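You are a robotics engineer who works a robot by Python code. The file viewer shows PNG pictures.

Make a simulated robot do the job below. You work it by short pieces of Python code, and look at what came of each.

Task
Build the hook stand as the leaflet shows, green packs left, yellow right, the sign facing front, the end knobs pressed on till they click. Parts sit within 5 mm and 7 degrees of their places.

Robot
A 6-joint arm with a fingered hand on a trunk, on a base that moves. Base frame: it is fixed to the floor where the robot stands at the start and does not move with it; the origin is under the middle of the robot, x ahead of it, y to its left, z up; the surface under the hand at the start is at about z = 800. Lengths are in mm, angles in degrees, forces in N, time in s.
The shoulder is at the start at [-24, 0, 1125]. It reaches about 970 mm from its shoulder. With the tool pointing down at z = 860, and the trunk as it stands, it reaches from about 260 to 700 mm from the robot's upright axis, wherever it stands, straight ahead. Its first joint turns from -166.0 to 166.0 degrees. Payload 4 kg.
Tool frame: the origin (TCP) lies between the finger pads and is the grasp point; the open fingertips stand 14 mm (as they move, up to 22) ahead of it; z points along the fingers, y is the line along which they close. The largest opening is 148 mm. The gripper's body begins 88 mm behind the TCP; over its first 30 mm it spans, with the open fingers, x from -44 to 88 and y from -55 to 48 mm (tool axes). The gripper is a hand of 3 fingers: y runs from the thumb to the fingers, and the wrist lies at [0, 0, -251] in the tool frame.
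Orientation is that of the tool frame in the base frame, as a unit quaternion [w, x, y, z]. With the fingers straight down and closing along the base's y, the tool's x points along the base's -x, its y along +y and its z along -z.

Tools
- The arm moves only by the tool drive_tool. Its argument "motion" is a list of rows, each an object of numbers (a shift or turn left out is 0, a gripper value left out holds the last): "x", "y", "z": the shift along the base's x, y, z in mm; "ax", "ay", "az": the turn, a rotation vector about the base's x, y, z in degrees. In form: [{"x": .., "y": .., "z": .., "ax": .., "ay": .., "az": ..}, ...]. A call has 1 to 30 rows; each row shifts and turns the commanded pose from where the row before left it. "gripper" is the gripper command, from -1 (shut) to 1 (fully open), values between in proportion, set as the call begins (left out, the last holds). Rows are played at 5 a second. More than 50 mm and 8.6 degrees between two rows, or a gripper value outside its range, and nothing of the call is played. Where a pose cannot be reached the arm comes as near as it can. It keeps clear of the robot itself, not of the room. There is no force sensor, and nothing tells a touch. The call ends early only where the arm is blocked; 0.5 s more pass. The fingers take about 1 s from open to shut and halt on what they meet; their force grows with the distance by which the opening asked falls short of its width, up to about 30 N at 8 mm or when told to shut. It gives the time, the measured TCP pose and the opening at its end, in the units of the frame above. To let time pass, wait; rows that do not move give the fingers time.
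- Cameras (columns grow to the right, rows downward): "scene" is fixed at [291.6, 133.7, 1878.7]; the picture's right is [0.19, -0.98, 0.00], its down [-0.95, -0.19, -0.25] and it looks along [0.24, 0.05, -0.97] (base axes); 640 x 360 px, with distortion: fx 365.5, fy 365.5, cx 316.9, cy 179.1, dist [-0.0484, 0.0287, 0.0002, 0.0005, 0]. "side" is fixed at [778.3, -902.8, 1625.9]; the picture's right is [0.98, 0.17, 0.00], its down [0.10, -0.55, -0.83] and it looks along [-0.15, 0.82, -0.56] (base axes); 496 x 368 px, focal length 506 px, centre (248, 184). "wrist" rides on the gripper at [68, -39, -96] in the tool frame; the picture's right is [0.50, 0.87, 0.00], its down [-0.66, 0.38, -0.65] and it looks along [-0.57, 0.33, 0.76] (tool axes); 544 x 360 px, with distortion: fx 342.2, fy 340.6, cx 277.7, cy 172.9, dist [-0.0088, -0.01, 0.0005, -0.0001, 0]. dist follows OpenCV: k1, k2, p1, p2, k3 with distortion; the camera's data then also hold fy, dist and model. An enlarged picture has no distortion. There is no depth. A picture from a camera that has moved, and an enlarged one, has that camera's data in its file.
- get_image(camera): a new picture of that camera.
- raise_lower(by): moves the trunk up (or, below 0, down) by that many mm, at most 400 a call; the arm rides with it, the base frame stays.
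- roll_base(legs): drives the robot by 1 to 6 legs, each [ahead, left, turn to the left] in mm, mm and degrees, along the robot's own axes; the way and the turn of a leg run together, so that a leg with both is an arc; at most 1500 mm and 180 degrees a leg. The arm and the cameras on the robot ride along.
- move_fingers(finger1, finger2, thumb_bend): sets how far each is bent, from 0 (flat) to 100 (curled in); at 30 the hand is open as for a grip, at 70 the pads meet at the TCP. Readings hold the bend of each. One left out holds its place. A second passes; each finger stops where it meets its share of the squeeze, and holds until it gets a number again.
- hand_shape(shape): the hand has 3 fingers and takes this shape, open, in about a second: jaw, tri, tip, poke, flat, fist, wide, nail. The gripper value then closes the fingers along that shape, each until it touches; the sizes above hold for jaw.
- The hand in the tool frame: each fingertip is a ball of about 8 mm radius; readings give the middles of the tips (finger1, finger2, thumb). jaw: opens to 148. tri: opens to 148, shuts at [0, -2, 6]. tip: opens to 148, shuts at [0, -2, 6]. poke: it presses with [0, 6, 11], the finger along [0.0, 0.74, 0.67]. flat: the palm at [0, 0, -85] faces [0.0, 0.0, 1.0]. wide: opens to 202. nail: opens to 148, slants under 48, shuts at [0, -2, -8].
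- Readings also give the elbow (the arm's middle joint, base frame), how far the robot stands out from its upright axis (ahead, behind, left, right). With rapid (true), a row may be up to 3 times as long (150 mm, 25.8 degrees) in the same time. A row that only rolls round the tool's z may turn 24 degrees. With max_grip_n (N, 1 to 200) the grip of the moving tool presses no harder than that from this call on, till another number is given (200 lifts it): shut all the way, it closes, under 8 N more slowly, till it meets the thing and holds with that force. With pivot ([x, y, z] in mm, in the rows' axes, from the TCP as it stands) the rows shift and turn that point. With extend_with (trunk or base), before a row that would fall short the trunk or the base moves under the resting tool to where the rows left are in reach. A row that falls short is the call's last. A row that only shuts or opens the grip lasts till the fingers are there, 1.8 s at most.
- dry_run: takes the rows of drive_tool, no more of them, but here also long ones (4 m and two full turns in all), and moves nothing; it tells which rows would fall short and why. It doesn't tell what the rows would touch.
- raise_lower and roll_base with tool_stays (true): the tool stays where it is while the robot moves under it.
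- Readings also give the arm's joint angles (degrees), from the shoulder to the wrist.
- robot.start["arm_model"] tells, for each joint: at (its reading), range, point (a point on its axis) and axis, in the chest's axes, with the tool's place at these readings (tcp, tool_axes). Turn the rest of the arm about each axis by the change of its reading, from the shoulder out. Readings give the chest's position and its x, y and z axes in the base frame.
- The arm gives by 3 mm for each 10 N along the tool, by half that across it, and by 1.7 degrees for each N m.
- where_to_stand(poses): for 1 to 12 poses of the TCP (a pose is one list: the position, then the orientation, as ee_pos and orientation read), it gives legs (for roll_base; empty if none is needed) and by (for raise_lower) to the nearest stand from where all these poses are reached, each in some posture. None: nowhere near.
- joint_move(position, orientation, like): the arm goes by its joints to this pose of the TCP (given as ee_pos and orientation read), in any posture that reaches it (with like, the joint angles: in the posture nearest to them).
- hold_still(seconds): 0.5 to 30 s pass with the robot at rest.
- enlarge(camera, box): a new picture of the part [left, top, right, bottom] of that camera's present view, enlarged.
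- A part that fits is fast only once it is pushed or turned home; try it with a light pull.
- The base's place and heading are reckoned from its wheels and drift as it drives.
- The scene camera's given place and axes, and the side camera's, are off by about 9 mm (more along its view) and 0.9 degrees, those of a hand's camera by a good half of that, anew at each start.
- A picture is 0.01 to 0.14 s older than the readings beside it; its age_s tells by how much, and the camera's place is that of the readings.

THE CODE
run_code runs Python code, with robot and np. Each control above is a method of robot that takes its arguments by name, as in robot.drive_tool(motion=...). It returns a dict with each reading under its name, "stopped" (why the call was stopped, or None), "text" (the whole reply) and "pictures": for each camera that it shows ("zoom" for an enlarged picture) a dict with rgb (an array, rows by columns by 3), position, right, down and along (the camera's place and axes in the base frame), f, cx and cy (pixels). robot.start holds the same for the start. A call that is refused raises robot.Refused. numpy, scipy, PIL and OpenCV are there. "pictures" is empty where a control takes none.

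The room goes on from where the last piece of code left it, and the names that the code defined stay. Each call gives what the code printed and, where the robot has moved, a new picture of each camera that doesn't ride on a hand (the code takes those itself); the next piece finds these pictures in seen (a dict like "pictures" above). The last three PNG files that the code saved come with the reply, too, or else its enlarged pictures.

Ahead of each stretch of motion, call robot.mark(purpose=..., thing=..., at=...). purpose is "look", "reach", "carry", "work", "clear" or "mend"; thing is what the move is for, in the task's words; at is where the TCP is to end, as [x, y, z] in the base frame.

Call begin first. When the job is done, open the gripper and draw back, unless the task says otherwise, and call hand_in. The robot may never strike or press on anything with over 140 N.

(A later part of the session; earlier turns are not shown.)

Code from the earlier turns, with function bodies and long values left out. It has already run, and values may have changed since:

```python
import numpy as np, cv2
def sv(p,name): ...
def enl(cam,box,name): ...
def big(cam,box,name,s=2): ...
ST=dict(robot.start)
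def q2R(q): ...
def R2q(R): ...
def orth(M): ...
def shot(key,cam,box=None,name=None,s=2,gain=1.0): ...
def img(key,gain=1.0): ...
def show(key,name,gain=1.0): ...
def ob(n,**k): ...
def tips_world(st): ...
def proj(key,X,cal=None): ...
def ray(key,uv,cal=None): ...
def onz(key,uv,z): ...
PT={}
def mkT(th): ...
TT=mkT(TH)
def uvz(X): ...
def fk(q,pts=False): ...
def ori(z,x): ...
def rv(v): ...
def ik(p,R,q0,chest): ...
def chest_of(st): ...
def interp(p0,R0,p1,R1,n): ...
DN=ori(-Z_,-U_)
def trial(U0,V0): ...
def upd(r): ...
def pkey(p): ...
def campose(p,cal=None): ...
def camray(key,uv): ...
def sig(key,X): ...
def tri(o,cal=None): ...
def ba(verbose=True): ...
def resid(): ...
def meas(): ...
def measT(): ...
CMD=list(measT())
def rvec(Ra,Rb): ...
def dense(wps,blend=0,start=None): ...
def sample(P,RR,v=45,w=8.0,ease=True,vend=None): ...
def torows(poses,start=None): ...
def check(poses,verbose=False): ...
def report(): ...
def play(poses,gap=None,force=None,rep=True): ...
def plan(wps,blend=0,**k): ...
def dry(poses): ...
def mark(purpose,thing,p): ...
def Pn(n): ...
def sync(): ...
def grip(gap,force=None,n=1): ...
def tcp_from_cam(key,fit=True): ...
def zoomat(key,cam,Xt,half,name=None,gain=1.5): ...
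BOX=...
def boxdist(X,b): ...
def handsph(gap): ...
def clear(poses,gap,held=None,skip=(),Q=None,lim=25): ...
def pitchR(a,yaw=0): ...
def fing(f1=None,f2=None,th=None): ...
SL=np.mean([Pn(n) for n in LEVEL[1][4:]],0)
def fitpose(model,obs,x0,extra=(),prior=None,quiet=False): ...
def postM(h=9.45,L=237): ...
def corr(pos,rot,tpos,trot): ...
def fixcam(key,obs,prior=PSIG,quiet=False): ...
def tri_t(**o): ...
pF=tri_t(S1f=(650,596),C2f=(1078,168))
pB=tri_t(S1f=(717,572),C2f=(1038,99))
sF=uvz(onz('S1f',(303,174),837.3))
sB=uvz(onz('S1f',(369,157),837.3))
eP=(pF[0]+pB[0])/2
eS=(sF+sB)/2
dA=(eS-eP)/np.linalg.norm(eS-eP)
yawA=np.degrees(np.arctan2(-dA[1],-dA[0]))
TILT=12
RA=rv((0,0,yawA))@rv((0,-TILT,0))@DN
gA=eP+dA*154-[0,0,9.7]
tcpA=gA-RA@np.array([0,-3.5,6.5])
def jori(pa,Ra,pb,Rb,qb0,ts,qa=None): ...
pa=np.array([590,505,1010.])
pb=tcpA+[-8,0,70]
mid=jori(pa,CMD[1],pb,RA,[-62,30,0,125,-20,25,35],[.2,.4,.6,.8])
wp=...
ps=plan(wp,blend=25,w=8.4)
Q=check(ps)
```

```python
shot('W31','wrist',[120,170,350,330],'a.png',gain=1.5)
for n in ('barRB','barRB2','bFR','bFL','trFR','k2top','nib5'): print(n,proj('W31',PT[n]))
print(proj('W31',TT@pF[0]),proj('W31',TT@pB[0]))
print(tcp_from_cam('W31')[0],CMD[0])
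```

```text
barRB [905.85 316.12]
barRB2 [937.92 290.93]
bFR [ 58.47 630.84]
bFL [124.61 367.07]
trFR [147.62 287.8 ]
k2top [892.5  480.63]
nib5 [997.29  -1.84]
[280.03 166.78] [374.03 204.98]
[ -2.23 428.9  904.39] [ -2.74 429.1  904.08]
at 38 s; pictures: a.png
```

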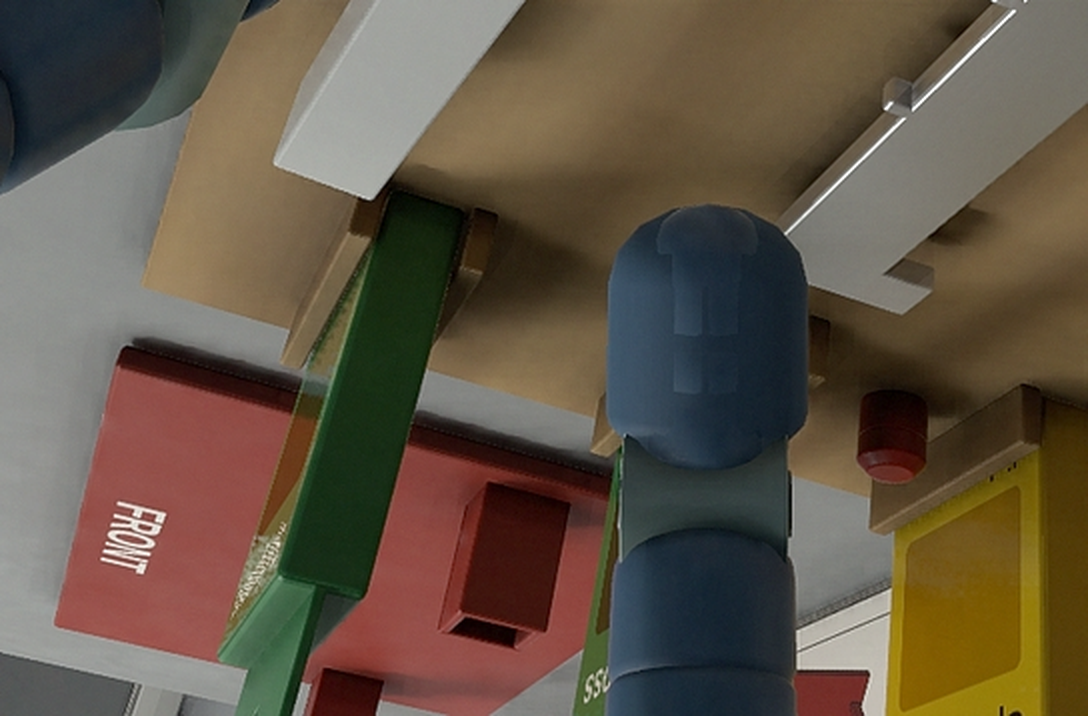

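```python
ob('barRB',W31=(901,315)); ob('barRB2',W31=(933,290)); ob('bFR',W31=(55,627)); ob('bFL',W31=(118,362)); ob('trFR',W31=(142,286)); ob('k2top',W31=(890,474))
play(plan([(tcpA,RA)],v=30))
shot('W32','wrist',None,'a.png',gain=1.4)
fing(64,64,66)
shot('W33','wrist',None,'b.png',gain=1.4)
```

```text
t 39.8 stopped None TCP [  6.6  429.11 834.1 ] err [1.33 0.01 0.02] rot err [-0.04 -0.01 -0.08] gap 55.6 tips [[30.1, 18.0, 5.7], [-30.1, 18.1, 5.9], [0.3, -35.3, 6.2]] q [-68.8, 35.7, 0.0, 123.2, -37.6, 29.7, 63.0]
t 41.1 stopped None TCP [  6.66 428.61 833.9 ] err [ 1.39 -0.49 -0.18] rot err [-0.08  0.1  -0.08] gap 20.5 tips [[17.0, 13.0, 7.1], [-18.1, 13.7, 7.4], [-0.6, -17.2, 7.6]] q [-68.8, 35.7, 0.0, 123.3, -37.7, 29.6, 63.1]
bend [62.0, 62.0, 66.0]
at 41 s; pictures: scene, side, a.png, b.png
```

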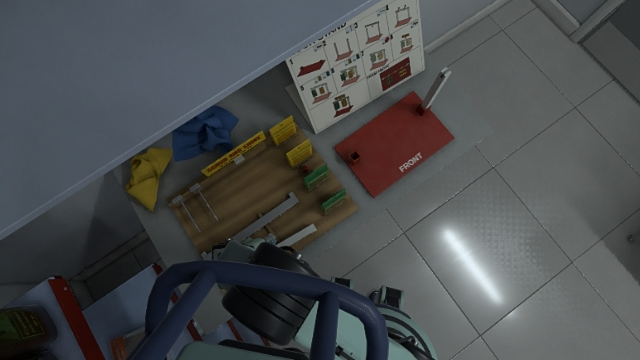

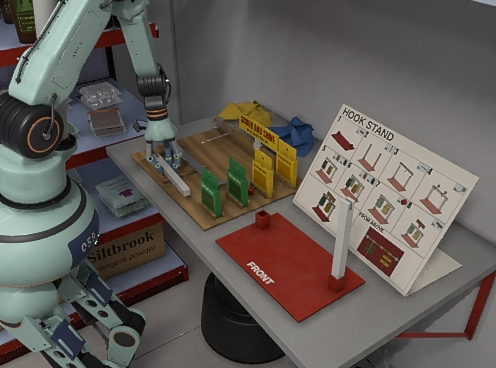

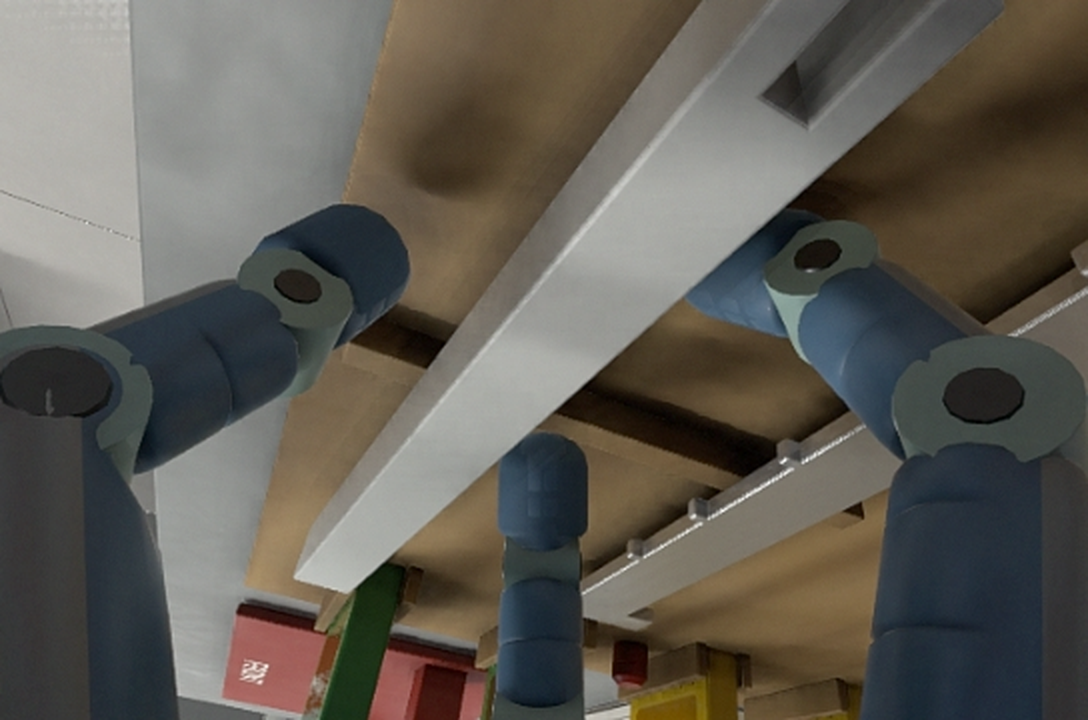

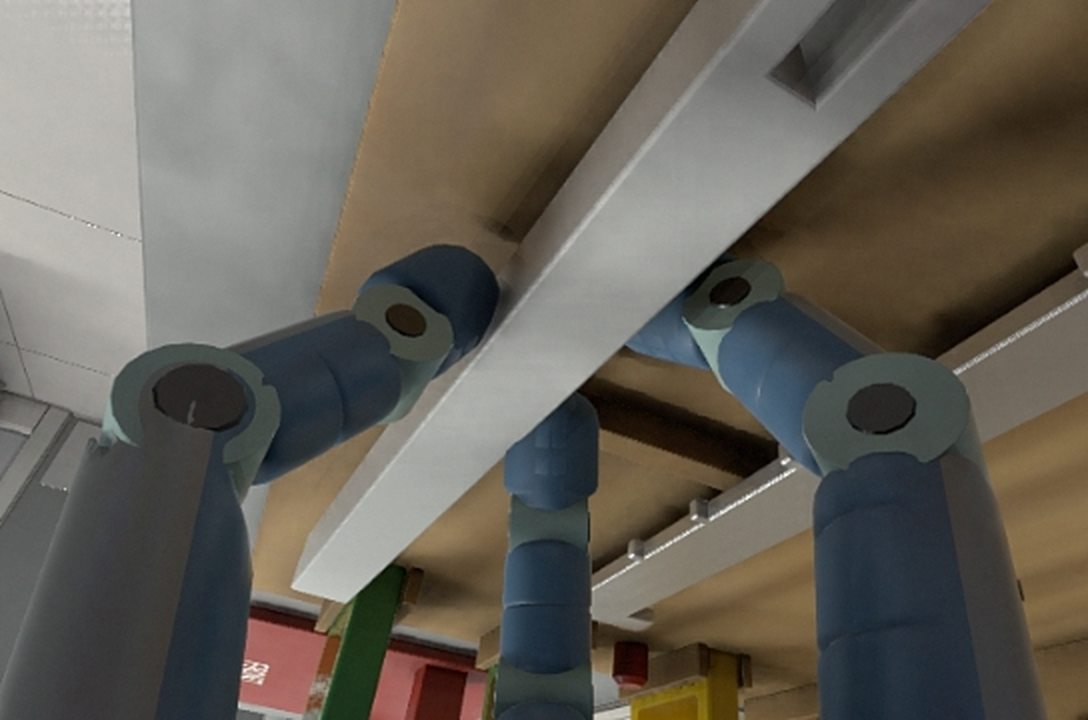

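```python
mark('carry','second post',(SL[0]-7,SL[1]-2,965))
play(plan([(CMD[0]+[0,0,8],CMD[1]),(CMD[0]+[0,0,50],CMD[1])],v=16,vend=[0.6]))
shot('W34','wrist',None,'a.png',gain=1.4)
def inhand_pts(key,uvs,xs):
    """tool-frame rays for picks"""
    pt,Rt=tcp_from_cam(key); out=[]
    for uv in uvs:
        c,d=ray(key,uv); out.append((Rt.T@(uvz(c)-pt),Rt.T@uvz(d)))
    return out
axl=RA.T@dA; cen=np.array([0,-2.1,6.5]); postH=np.array([(*(cen+axl*s),11) for s in np.linspace(-146,76,16)])
RL=pitchR(90-TILT,0.5)
botl=cen-axl*154; tgt=SL+[0,0,20]-RL@botl; print(tgt,RL@axl)
pa=CMD[0]+[0,0,60]
mid=jori(pa,RA,tgt+[-20,0,70],RL,[-46,42,0,112,-93,95,-111],[.2,.4,.6,.8]); print([m[0].round(0) for m in mid])
wp=[(pa,RA)]+[(np.array(p,float),m[1]) for m,p in zip(mid,((50,425,1030),(120,430,1090),(200,450,1125),(290,480,1125)))]+[(tgt+[-3,0,70],RL),(tgt,RL)]
ps=plan(wp,blend=25,w=8.0); Q=check(ps); clear(ps,30,postH,Q=Q,lim=45,skip=('postA',)); dry(ps)
clear([(tgt-[0,0,62],RL)],56,None,Q=check([(tgt-[0,0,62],RL)]),lim=60,skip=('postA',))
```

```text
t 42.7 stopped None TCP [  7.32 429.94 882.5 ] err [ 2.06  0.84 -1.58] rot err [-0.26 -0.09 -0.1 ] gap 19.7 tips [[17.5, 12.0, 6.9], [-19.1, 12.1, 6.2], [-0.6, -17.2, 7.6]] q [-69.6, 28.9, 0.0, 123.2, -31.2, 35.6, 56.2]
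[ 367.16  506.99 1024.19] [0. 0. 1.]
qa [-71.  21.   0. 122. -26.  44.  51.] qb [ -49.   27.    0.  116.  -86.   85. -122.] 0.0
[array([ 83., 444., 953.]), array([159., 460., 973.]), array([ 231.,  476., 1005.]), array([ 295.,  492., 1046.])]
rows 29 ik err 0.0 end q [ -45.   36.    0.  116.  -89.   83. -113.] max dq [2. 5. 0. 1. 4. 7. 8.] min|q6| 38.0
clearance (mm,row) {('held', 'G1'): (40, 1), ('held', 'G2'): (43, 23), ('held', 'sockL'): (16, 28)}
would fall short: row 4, 5, 6, 7 (row 4: the arm would meet the robot's body; short by 19.0 mm and 8.0 degrees; another posture of the arm reaches the last pose; with extend_with the robot looks for a place from which the rows are in reach)
fingertips at the last pose, as now bent (base frame): [[616.0, 98.0, 1039.0], [610.0, 103.0, 1004.0], [634.0, 122.0, 1023.0]]
rows 1 ik err 0.0 end q [-45.  45.   0. 113.  89. -83.  73.] max dq [ 25.  16.   0.  10. 120. 118.  17.] min|q6| 83.0
clearance (mm,row) {('hand', 'G1'): (28, 0), ('hand', 'G2'): (10, 0), ('hand', 'Y1'): (54, 0)}
at 43 s; pictures: scene, side, a.png
```

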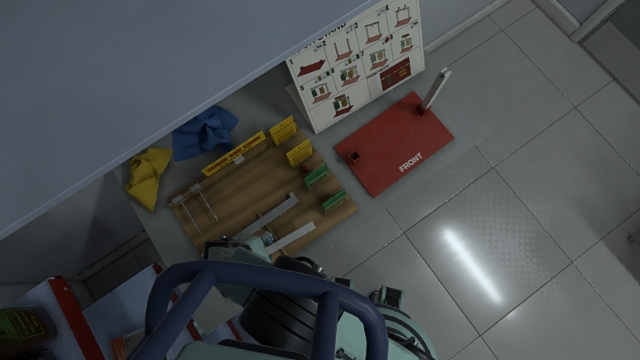

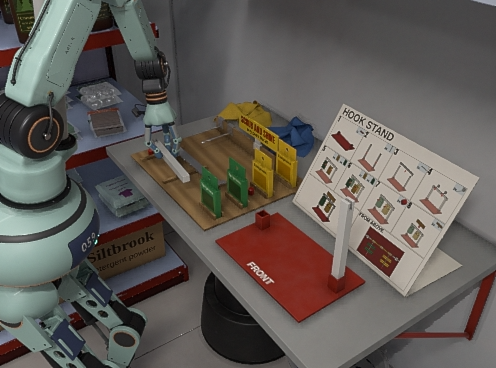

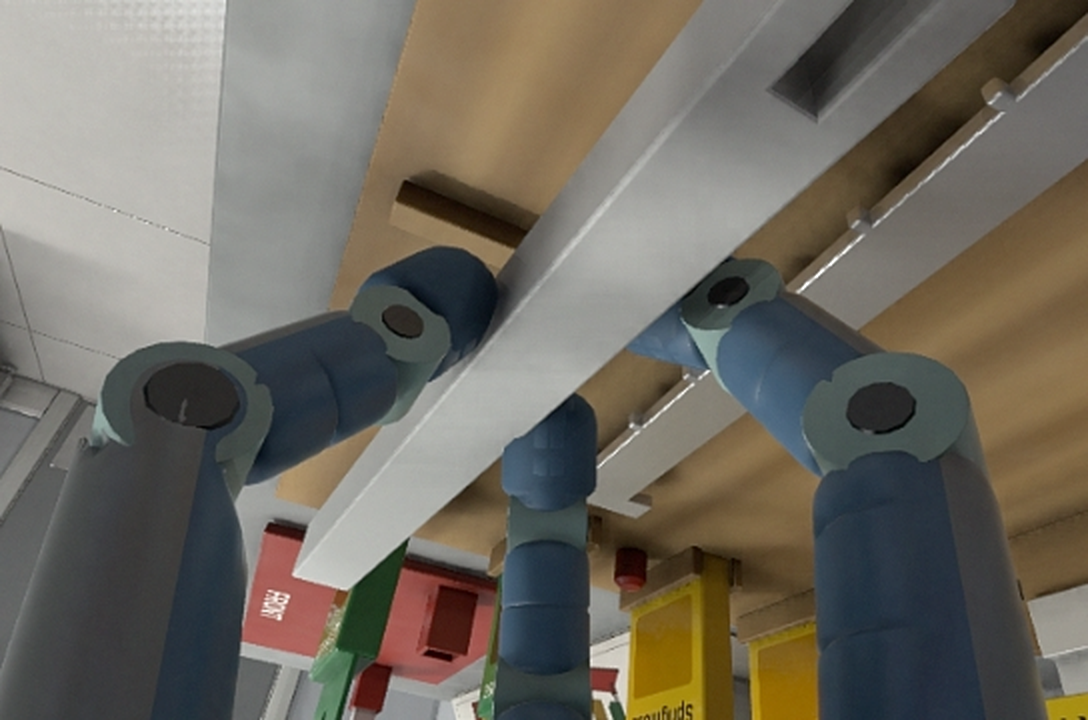

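```python
pa=CMD[0]+[22,12,50]
wp=[(pa,RA)]+[(np.array(p,float),m[1]) for m,p in zip(mid,((95,470,1005),(165,485,1070),(235,495,1110),(300,500,1120)))]+[(tgt+[-3,0,70],RL),(tgt,RL)]
ps=plan(wp,blend=25,w=8.0); Q=check(ps); clear(ps,30,postH,Q=Q,lim=45,skip=('postA',)); dry(ps); print(Q[:12,:2].T.round(0))
```

```text
rows 29 ik err 0.0 end q [ -45.   36.    0.  116.  -89.   83. -113.] max dq [2. 5. 0. 2. 4. 6. 8.] min|q6| 38.0
clearance (mm,row) {('held', 'G1'): (14, 1), ('held', 'G2'): (39, 3), ('held', 'sockL'): (16, 28)}
every row is in reach
fingertips at the last pose, as now bent (base frame): [[616.0, 98.0, 1039.0], [610.0, 104.0, 1004.0], [634.0, 123.0, 1022.0]]
[[-69. -67. -66. -66. -65. -65. -65. -64. -63. -63. -62. -62.]
 [ 26.  22.  21.  20.  20.  19.  18.  18.  18.  17.  16.  16.]]
at 43 s; pictures: scene, side
```

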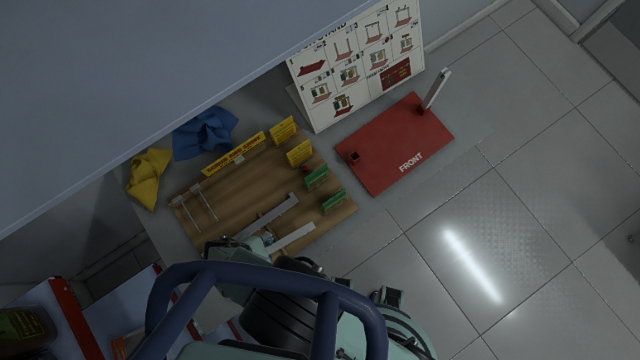

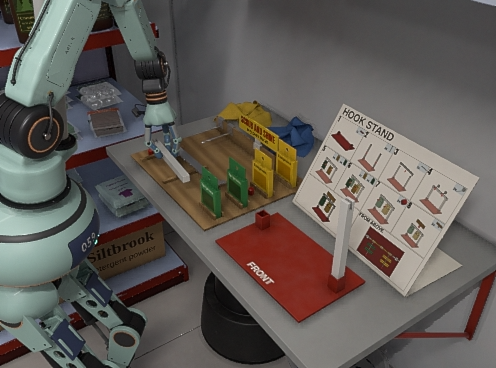

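```python
axl=np.array([np.cos(np.radians(14.2)),0,-np.sin(np.radians(14.2))]); postH=np.array([(*(cen+axl*s),11) for s in np.linspace(-146,76,16)])
RL=pitchR(90-14.2,0.5); botl=cen-axl*154; tgt=SL+[0,0,18]-RL@botl; print(tgt,RL@axl)
pa=CMD[0]+[10,35,65]
wp=[(pa,RA)]+[(np.array(p,float),m[1]) for m,p in zip(mid,((92,485,1015),(165,490,1075),(235,495,1112),(300,500,1120)))]+[(tgt+[-3,0,70],RL),(tgt,RL)]
ps=plan(wp,blend=25,w=8.0); Q=check(ps); clear(ps,30,postH,Q=Q,lim=45,skip=('postA',))
d=robot.dry_run(motion=torows(ps[:30]))['text']; print(d)
if d.startswith('every row'):
    play(ps)
    shot('Q1w','wrist',[100,245,220,325],'a.png',gain=1.6)
    zoomat('Q1s','side',(373,509,862),20,'b.png',gain=1.5)
    zoomat('Q1st','side',(373,509,1095),20,'c.png',gain=1.2)
```

```text
[ 366.99  506.99 1022.43] [0. 0. 1.]
rows 29 ik err 0.0 end q [ -45.   35.    0.  116.  -88.   81. -114.] max dq [2. 5. 0. 4. 3. 6. 9.] min|q6| 38.0
clearance (mm,row) {('held', 'G1'): (32, 1), ('held', 'G2'): (36, 3), ('held', 'sockL'): (14, 28)}
every row is in reach
fingertips at the last pose, as now bent (base frame): [[616.0, 98.0, 1037.0], [609.0, 104.0, 1002.0], [633.0, 123.0, 1021.0]]
t 49.0 stopped None TCP [ 370.9   508.83 1023.1 ] err [3.91 1.84 0.67] rot err [0.13 0.17 0.27] gap 19.2 tips [[16.0, 11.9, 6.6], [-18.4, 13.1, 7.1], [-0.6, -17.2, 7.6]] q [-44.6, 35.2, 0.0, 115.7, -89.0, 80.6, -114.2]
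at 49 s; pictures: scene, side, a.png, b.png, c.png
```

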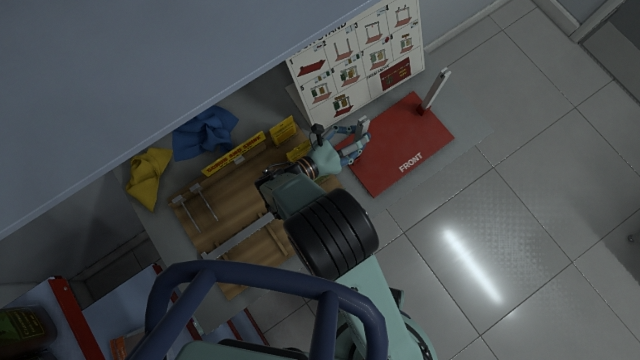

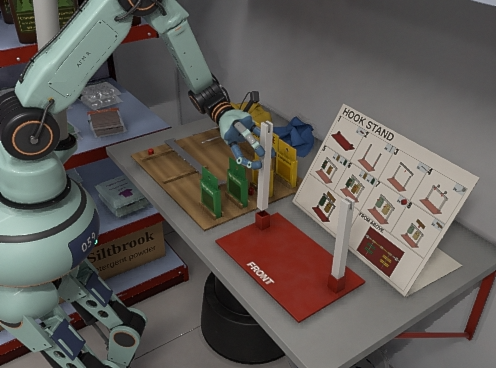

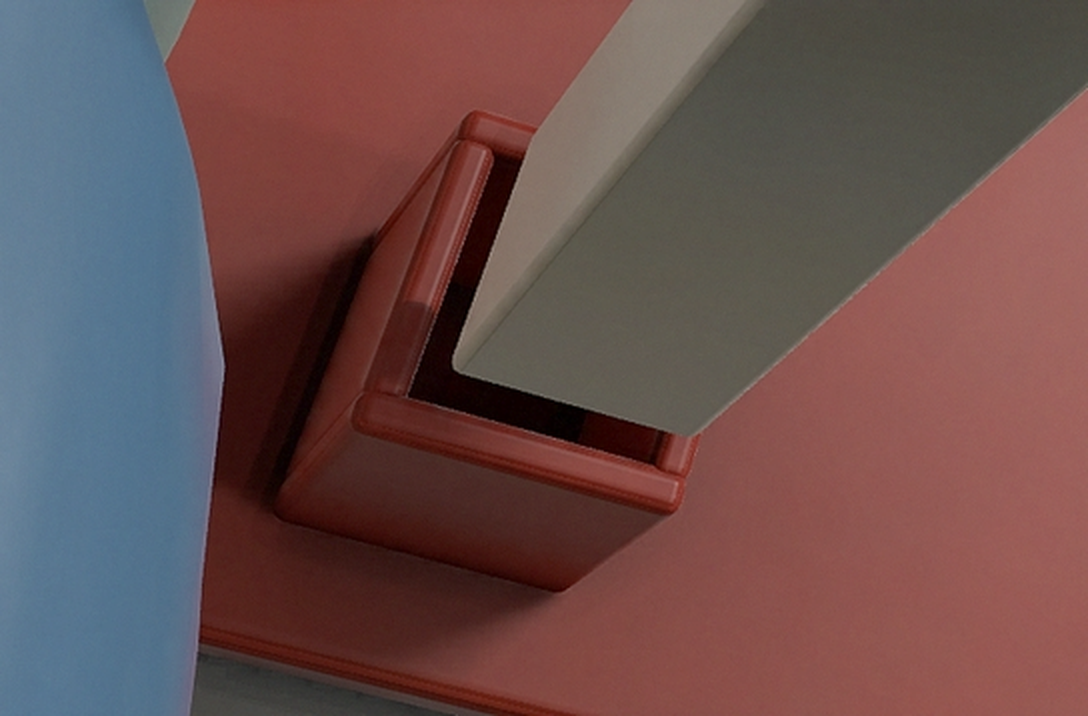

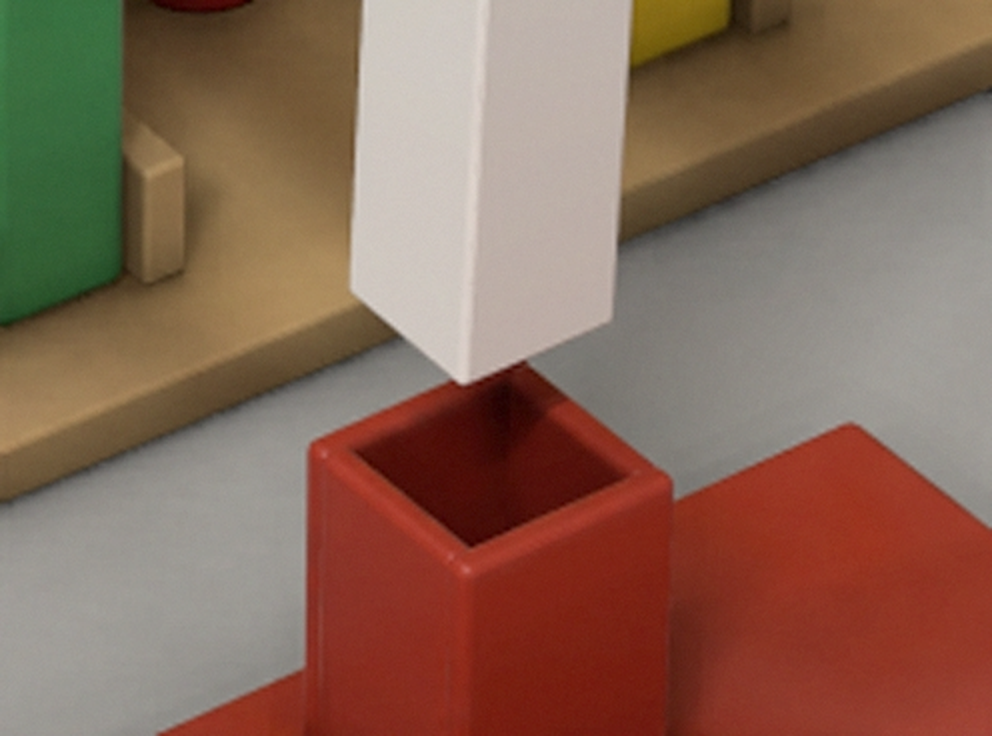

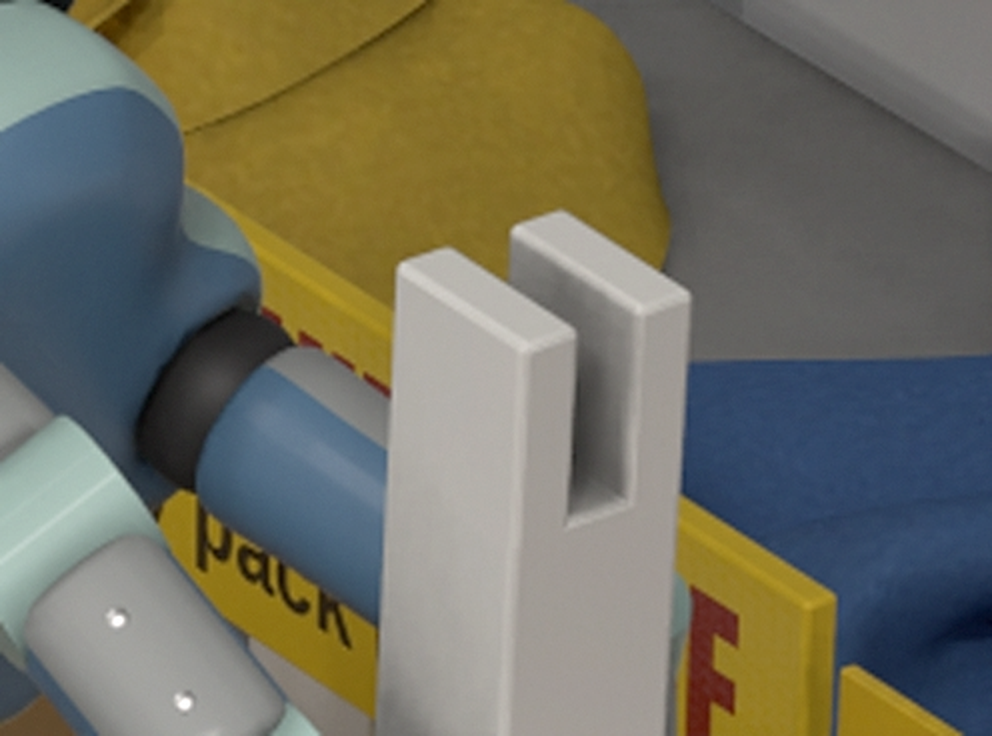

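```python
zoomat('Q1ct','scene',(377,509,1105),20,'a.png',gain=1.5)
fixcam('Q1w',[(Pn('iLBL'),(409,397)),(Pn('iLFL'),(656,466)),(Pn('iLBR'),(494,153))])
o=[('Q1s','bFL',(349,291)),('Q1s','bFR',(464,386)),('Q1s','bBR',(613,319)),('Q1w','bBL',(451,369)),('Q1w','bFL',(691,438)),('Q1w','bBR',(540,127)),
('Q1st','tFL',(396,267)),('Q1st','tFR',(526,352)),('Q1st','tBR',(692,296)),('Q1st','tBL',(562,209))]
x=fitpose(lambda:postM(9.7,238.2),o,[373,509,867,0,0,0]); print('offset',x[:3]-SL)
M=postM(9.7,238.2); print([proj('Q1ct',TT@(x[:3]+rv(x[3:6])@np.array(M[n]))) for n in ('tBL','tBR','tFR','tFL')])
```

```text
camfix [-0.54  0.55  0.94 -0.04 -0.02 -0.  ] [[0.2, 0.8], [1.0, 2.4], [-1.1, -3.1]]
pos [370.82 509.48 867.53] rot [-0.36  1.86  0.44] extra [] sd [0.08 0.07 0.11 0.04 0.05 0.24]
[('Q1s', 'bFL', [-2.0, 2.0]), ('Q1s', 'bFR', [-0.0, 0.0]), ('Q1s', 'bBR', [-3.0, -2.0]), ('Q1w', 'bBL', [-1.0, 0.0]), ('Q1w', 'bFL', [-5.0, 0.0]), ('Q1w', 'bBR', [3.0, -4.0]), ('Q1st', 'tFL', [0.0, 1.0]), ('Q1st', 'tFR', [2.0, 1.0]), ('Q1st', 'tBR', [-1.0, 0.0]), ('Q1st', 'tBL', [-1.0, -3.0])]
offset [-2.45  0.33 18.69]
[array([466.05, 300.39]), array([674.64, 157.41]), array([837.42, 353.97]), array([628.35, 498.38])]
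at 49 s; pictures: a.png
```

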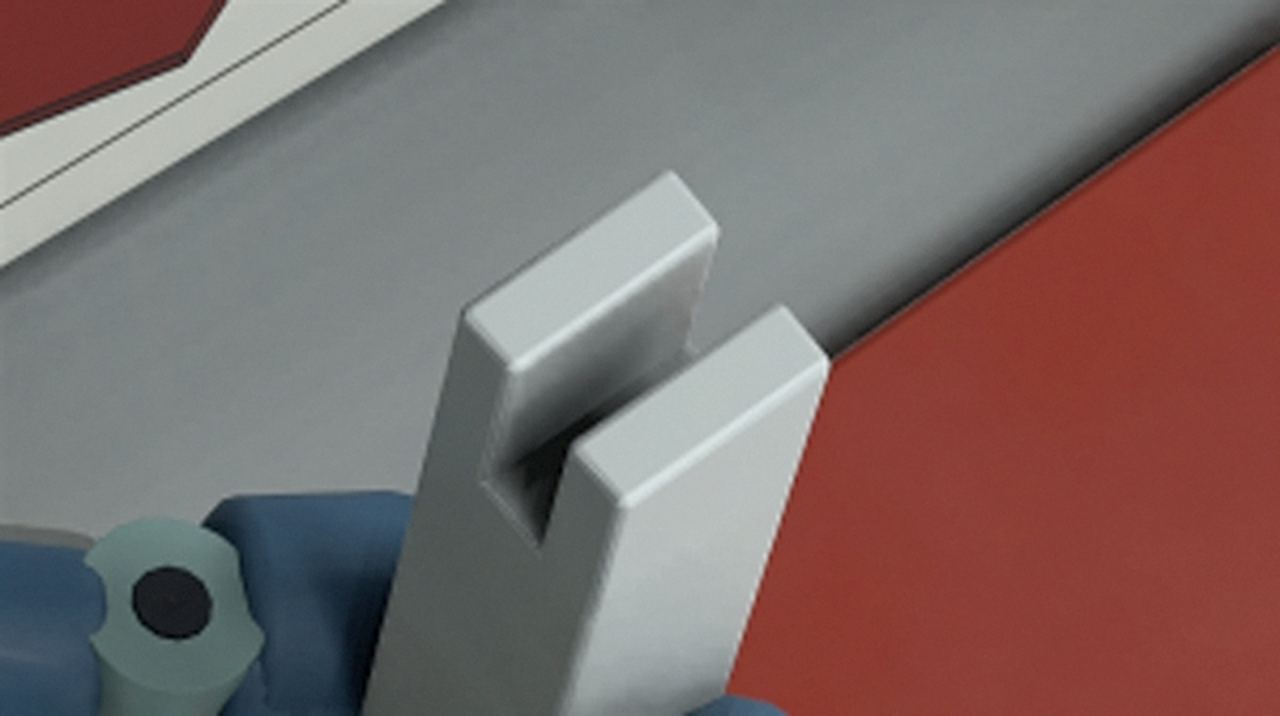

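```python
o+=[('Q1ct','tBL',(462,312)),('Q1ct','tBR',(672,168)),('Q1ct','tFR',(833,362)),('Q1ct','tFL',(623,508))]
x=fitpose(lambda:postM(9.7,238.2),o,x[:6]); print('offset',x[:3]-SL)
t=corr(x[:3],x[3:6],SL+[0,0,3.2],(0,0,0.5))
play(plan([t],v=6,ease=False))
shot('Q2w','wrist',[100,245,220,325],'a.png',gain=1.7)
zoomat('Q2s','side',(373,509,855),16,'b.png',gain=1.5)
zoomat('Q2ct','scene',(373,509,1088),20,'c.png',gain=1.5)
```

```text
pos [370.8  509.5  867.35] rot [-0.34  1.77  0.21] extra [] sd [0.08 0.07 0.06 0.02 0.03 0.2 ]
[('Q1s', 'bFL', [-2.0, 1.0]), ('Q1s', 'bFR', [0.0, -1.0]), ('Q1s', 'bBR', [-2.0, -3.0]), ('Q1w', 'bBL', [0.0, 0.0]), ('Q1w', 'bFL', [-3.0, -1.0]), ('Q1w', 'bBR', [3.0, -5.0]), ('Q1st', 'tFL', [3.0, 1.0]), ('Q1st', 'tFR', [5.0, 0.0]), ('Q1st', 'tBR', [3.0, -0.0]), ('Q1st', 'tBL', [1.0, -3.0]), ('Q1ct', 'tBL', [-0.0, 8.0]), ('Q1ct', 'tBR', [0.0, 6.0]), ('Q1ct', 'tFR', [-1.0, 3.0]), ('Q1ct', 'tFL', [-1.0, 5.0])]
offset [-2.48  0.35 18.51]
t 50.0 stopped None TCP [ 364.75  506.01 1008.2 ] err [0.09 0.32 1.16] rot err [ 0.08  0.3  -0.14] gap 19.2 tips [[16.0, 11.9, 6.6], [-18.4, 13.1, 7.1], [-0.6, -17.2, 7.6]] q [-45.2, 37.9, 0.0, 115.7, -89.6, 82.3, -111.1]
at 50 s; pictures: scene, side, a.png, b.png, c.png
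```

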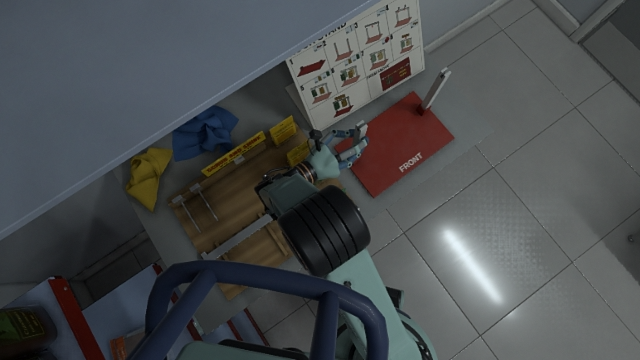

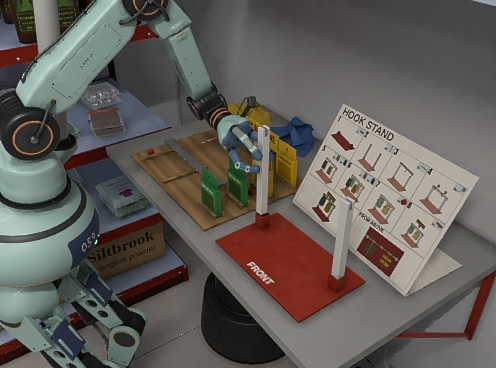

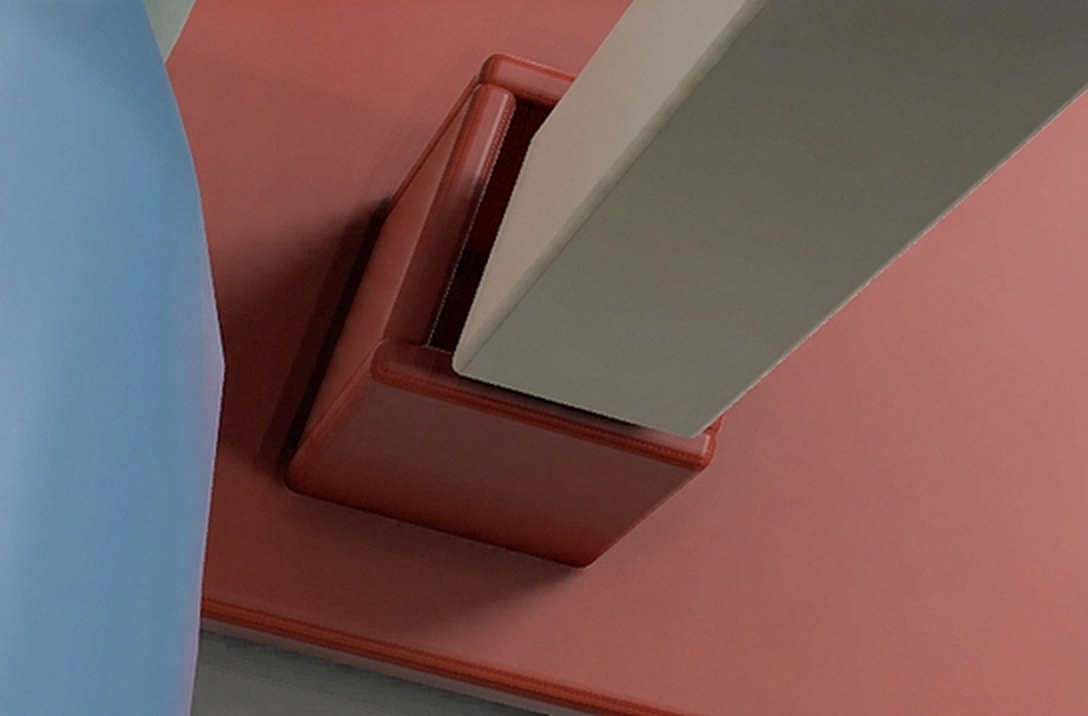

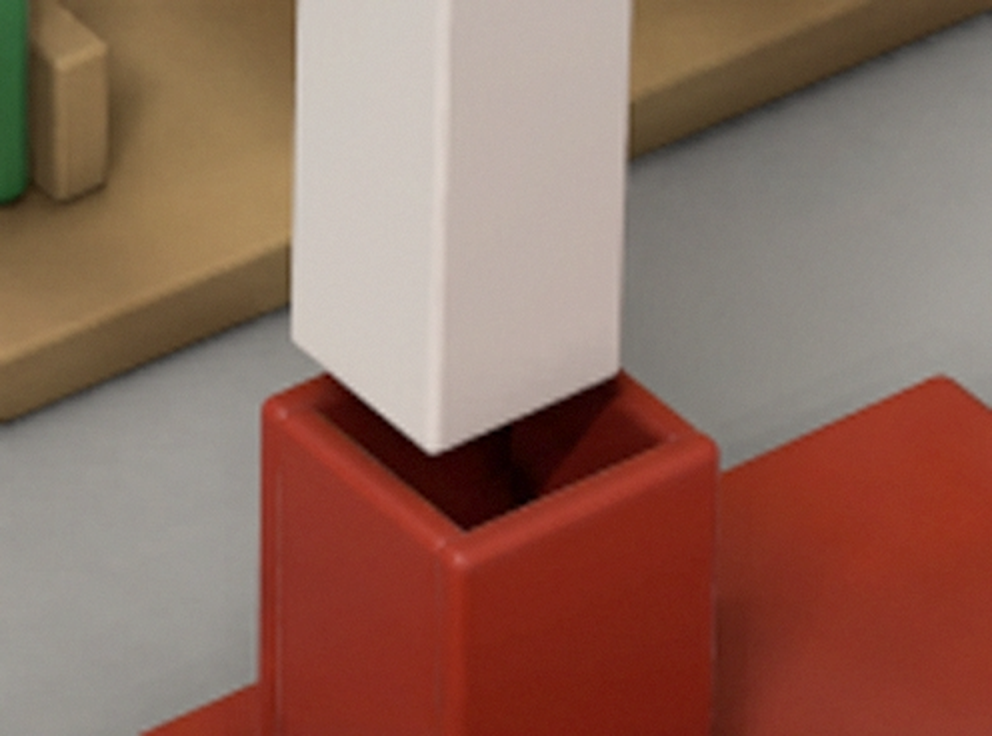

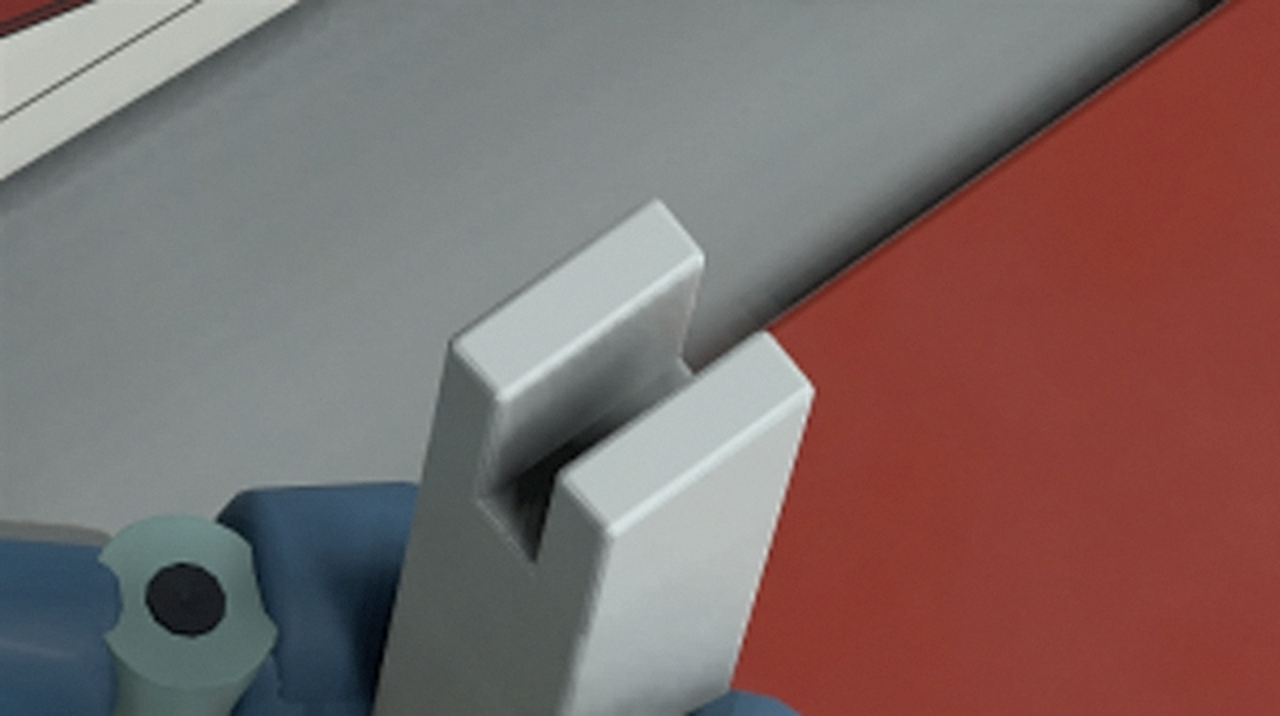

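```python
fixcam('Q2w',[(Pn('iLBL'),(427,346)),(Pn('iLBR'),(517,96))])
o=[('Q2s','bFL',(289,341)),('Q2s','bFR',(433,458)),('Q2s','bBR',(621,373)),('Q2w','bBL',(451,369)),('Q2w','bFL',(691,438)),('Q2w','bBR',(540,127)),
('Q2ct','tBL',(449,342)),('Q2ct','tBR',(658,198)),('Q2ct','tFR',(817,389)),('Q2ct','tFL',(611,537))]
x=fitpose(lambda:postM(9.7,238.2),o,[373,509,852,0,0,0]); print('offset',x[:3]-SL)
```

```text
camfix [-0.17  0.48  0.66 -0.05 -0.01 -0.02] [[-1.4, 3.0], [1.3, -2.8]]
pos [369.83 508.06 854.24] rot [0.07 0.12 0.44] extra [] sd [0.08 0.07 0.1  0.02 0.03 0.21]
[('Q2s', 'bFL', [-2.0, -0.0]), ('Q2s', 'bFR', [0.0, 1.0]), ('Q2s', 'bBR', [0.0, -1.0]), ('Q2w', 'bBL', [-0.0, 1.0]), ('Q2w', 'bFL', [-3.0, 1.0]), ('Q2w', 'bBR', [3.0, -4.0]), ('Q2ct', 'tBL', [-1.0, 1.0]), ('Q2ct', 'tBR', [1.0, 2.0]), ('Q2ct', 'tFR', [-0.0, -3.0]), ('Q2ct', 'tFL', [1.0, -1.0])]
offset [-3.45 -1.08  5.4 ]
at 50 s; pictures: none, as the robot has not moved
```

```python
play([(CMD[0]+[2.3,0.7,-2.4],CMD[1])])
shot('Q3w','wrist',[100,245,220,325],'a.png',gain=1.7)
zoomat('Q3s','side',(373,509,855),16,'b.png',gain=1.5)
```

```text
t 50.6 stopped None TCP [ 365.89  506.41 1005.7 ] err [-1.06  0.02  1.06] rot err [ 0.08  0.3  -0.14] gap 19.2 tips [[16.0, 11.9, 6.6], [-18.4, 13.1, 7.1], [-0.6, -17.2, 7.6]] q [-45.0, 38.2, 0.0, 115.5, -89.8, 82.2, -110.9]
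at 51 s; pictures: scene, side, a.png, b.png
```

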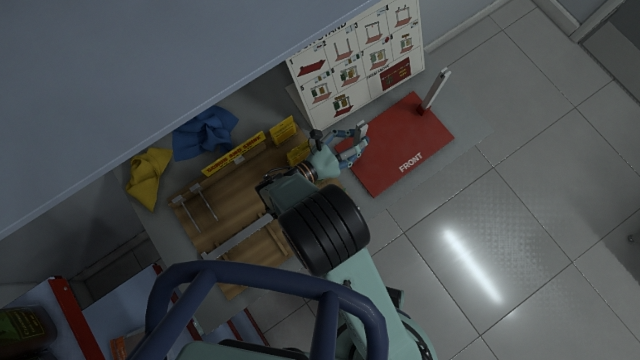

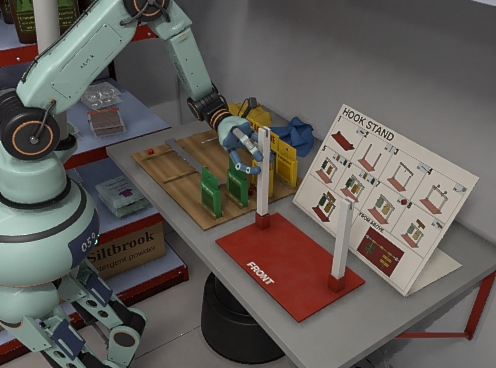

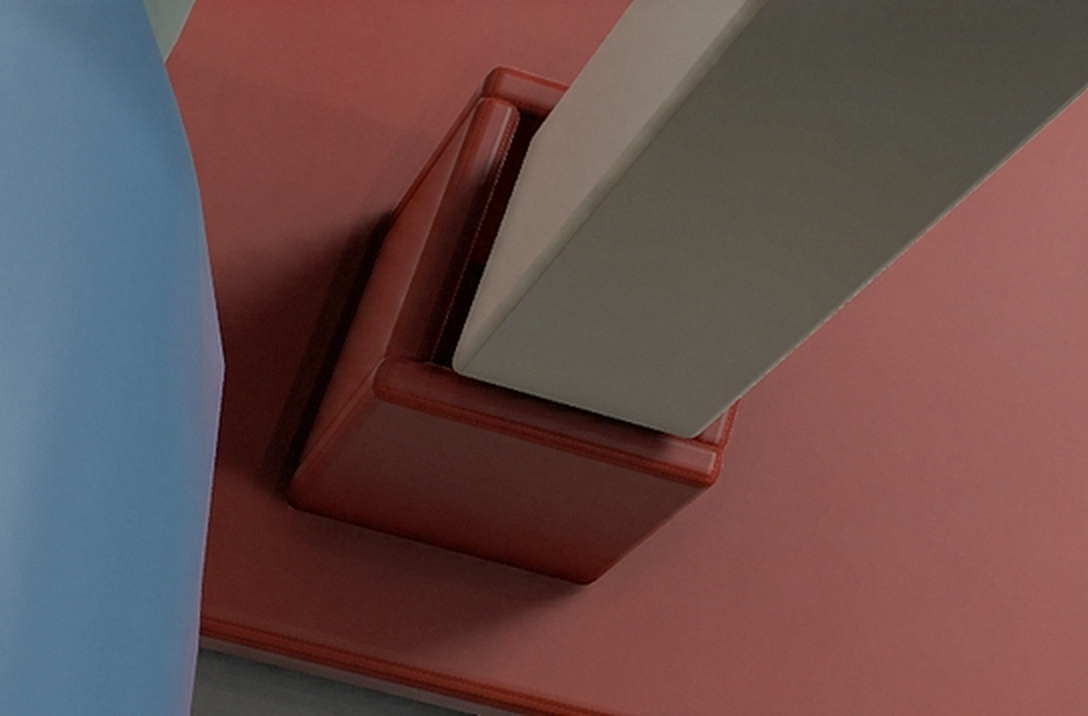

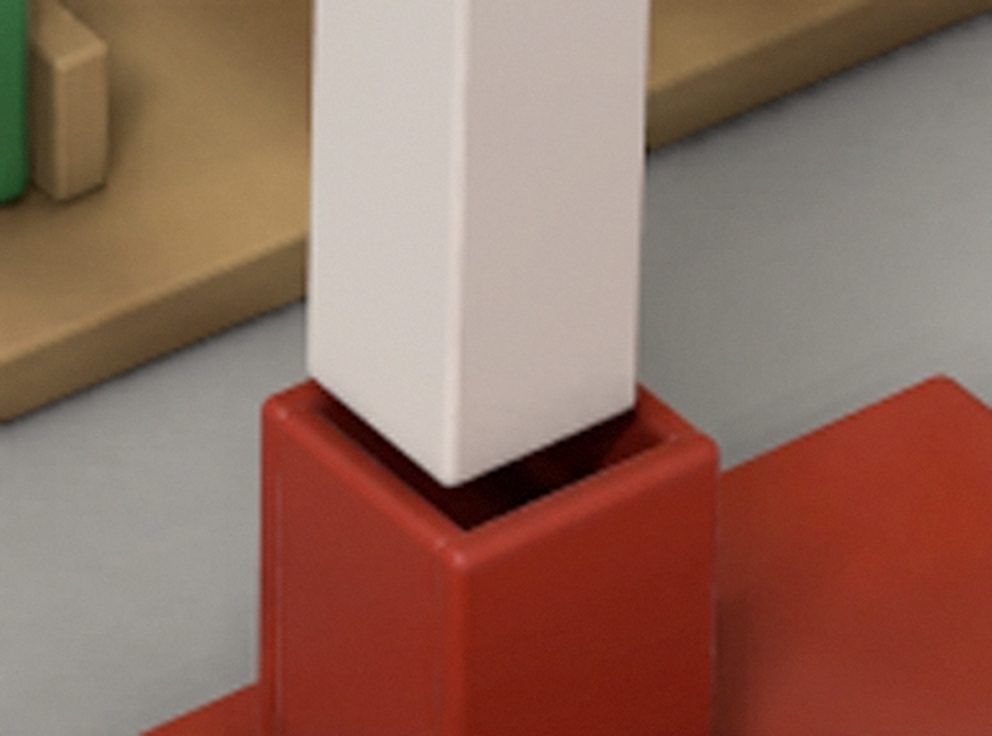

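```python
fixcam('Q3w',[(Pn('iLBL'),(431,362)),(Pn('iLBR'),(521,110))])
o=[('Q3s','bFL',(305,374)),('Q3s','bFR',(450,491)),('Q3s','bBR',(638,405)),('Q3w','bBL',(451,369)),('Q3w','bFL',(691,438)),('Q3w','bBR',(540,127))]
x=fitpose(lambda:postM(9.7,238.2),o,[373,509,852,0,0,0],prior=lambda x:x[3:5]/0.1); print('offset',x[:3]-SL)
d=SL-x[:3]; play([(CMD[0]+[d[0],d[1],-1.0],CMD[1]),(CMD[0]+[d[0],d[1],-1.0],CMD[1])])
shot('Q4w','wrist',[100,245,220,325],'a.png',gain=1.7)
zoomat('Q4s','side',(373,509,855),16,'b.png',gain=1.5)
```

```text
camfix [ 0.43  0.6   0.64 -0.05  0.05 -0.04] [[-1.1, 2.2], [0.8, -2.2]]
pos [371.65 508.51 851.78] rot [ 0.04 -0.02  0.18] extra [] sd [0.07 0.07 0.1  0.1  0.1  0.29]
[('Q3s', 'bFL', [-4.0, 0.0]), ('Q3s', 'bFR', [1.0, 1.0]), ('Q3s', 'bBR', [0.0, -2.0]), ('Q3w', 'bBL', [-0.0, 2.0]), ('Q3w', 'bFL', [-3.0, 0.0]), ('Q3w', 'bBR', [2.0, -4.0])]
offset [-1.63 -0.64  2.95]
t 51.3 stopped None TCP [ 368.86  506.34 1005.2 ] err [ 0.28 -0.69  1.56] rot err [ 0.08  0.3  -0.14] gap 19.2 tips [[16.0, 11.9, 6.6], [-18.4, 13.1, 7.1], [-0.6, -17.2, 7.6]] q [-44.6, 38.4, 0.0, 115.3, -90.1, 82.1, -110.9]
at 51 s; pictures: scene, side, a.png, b.png
```

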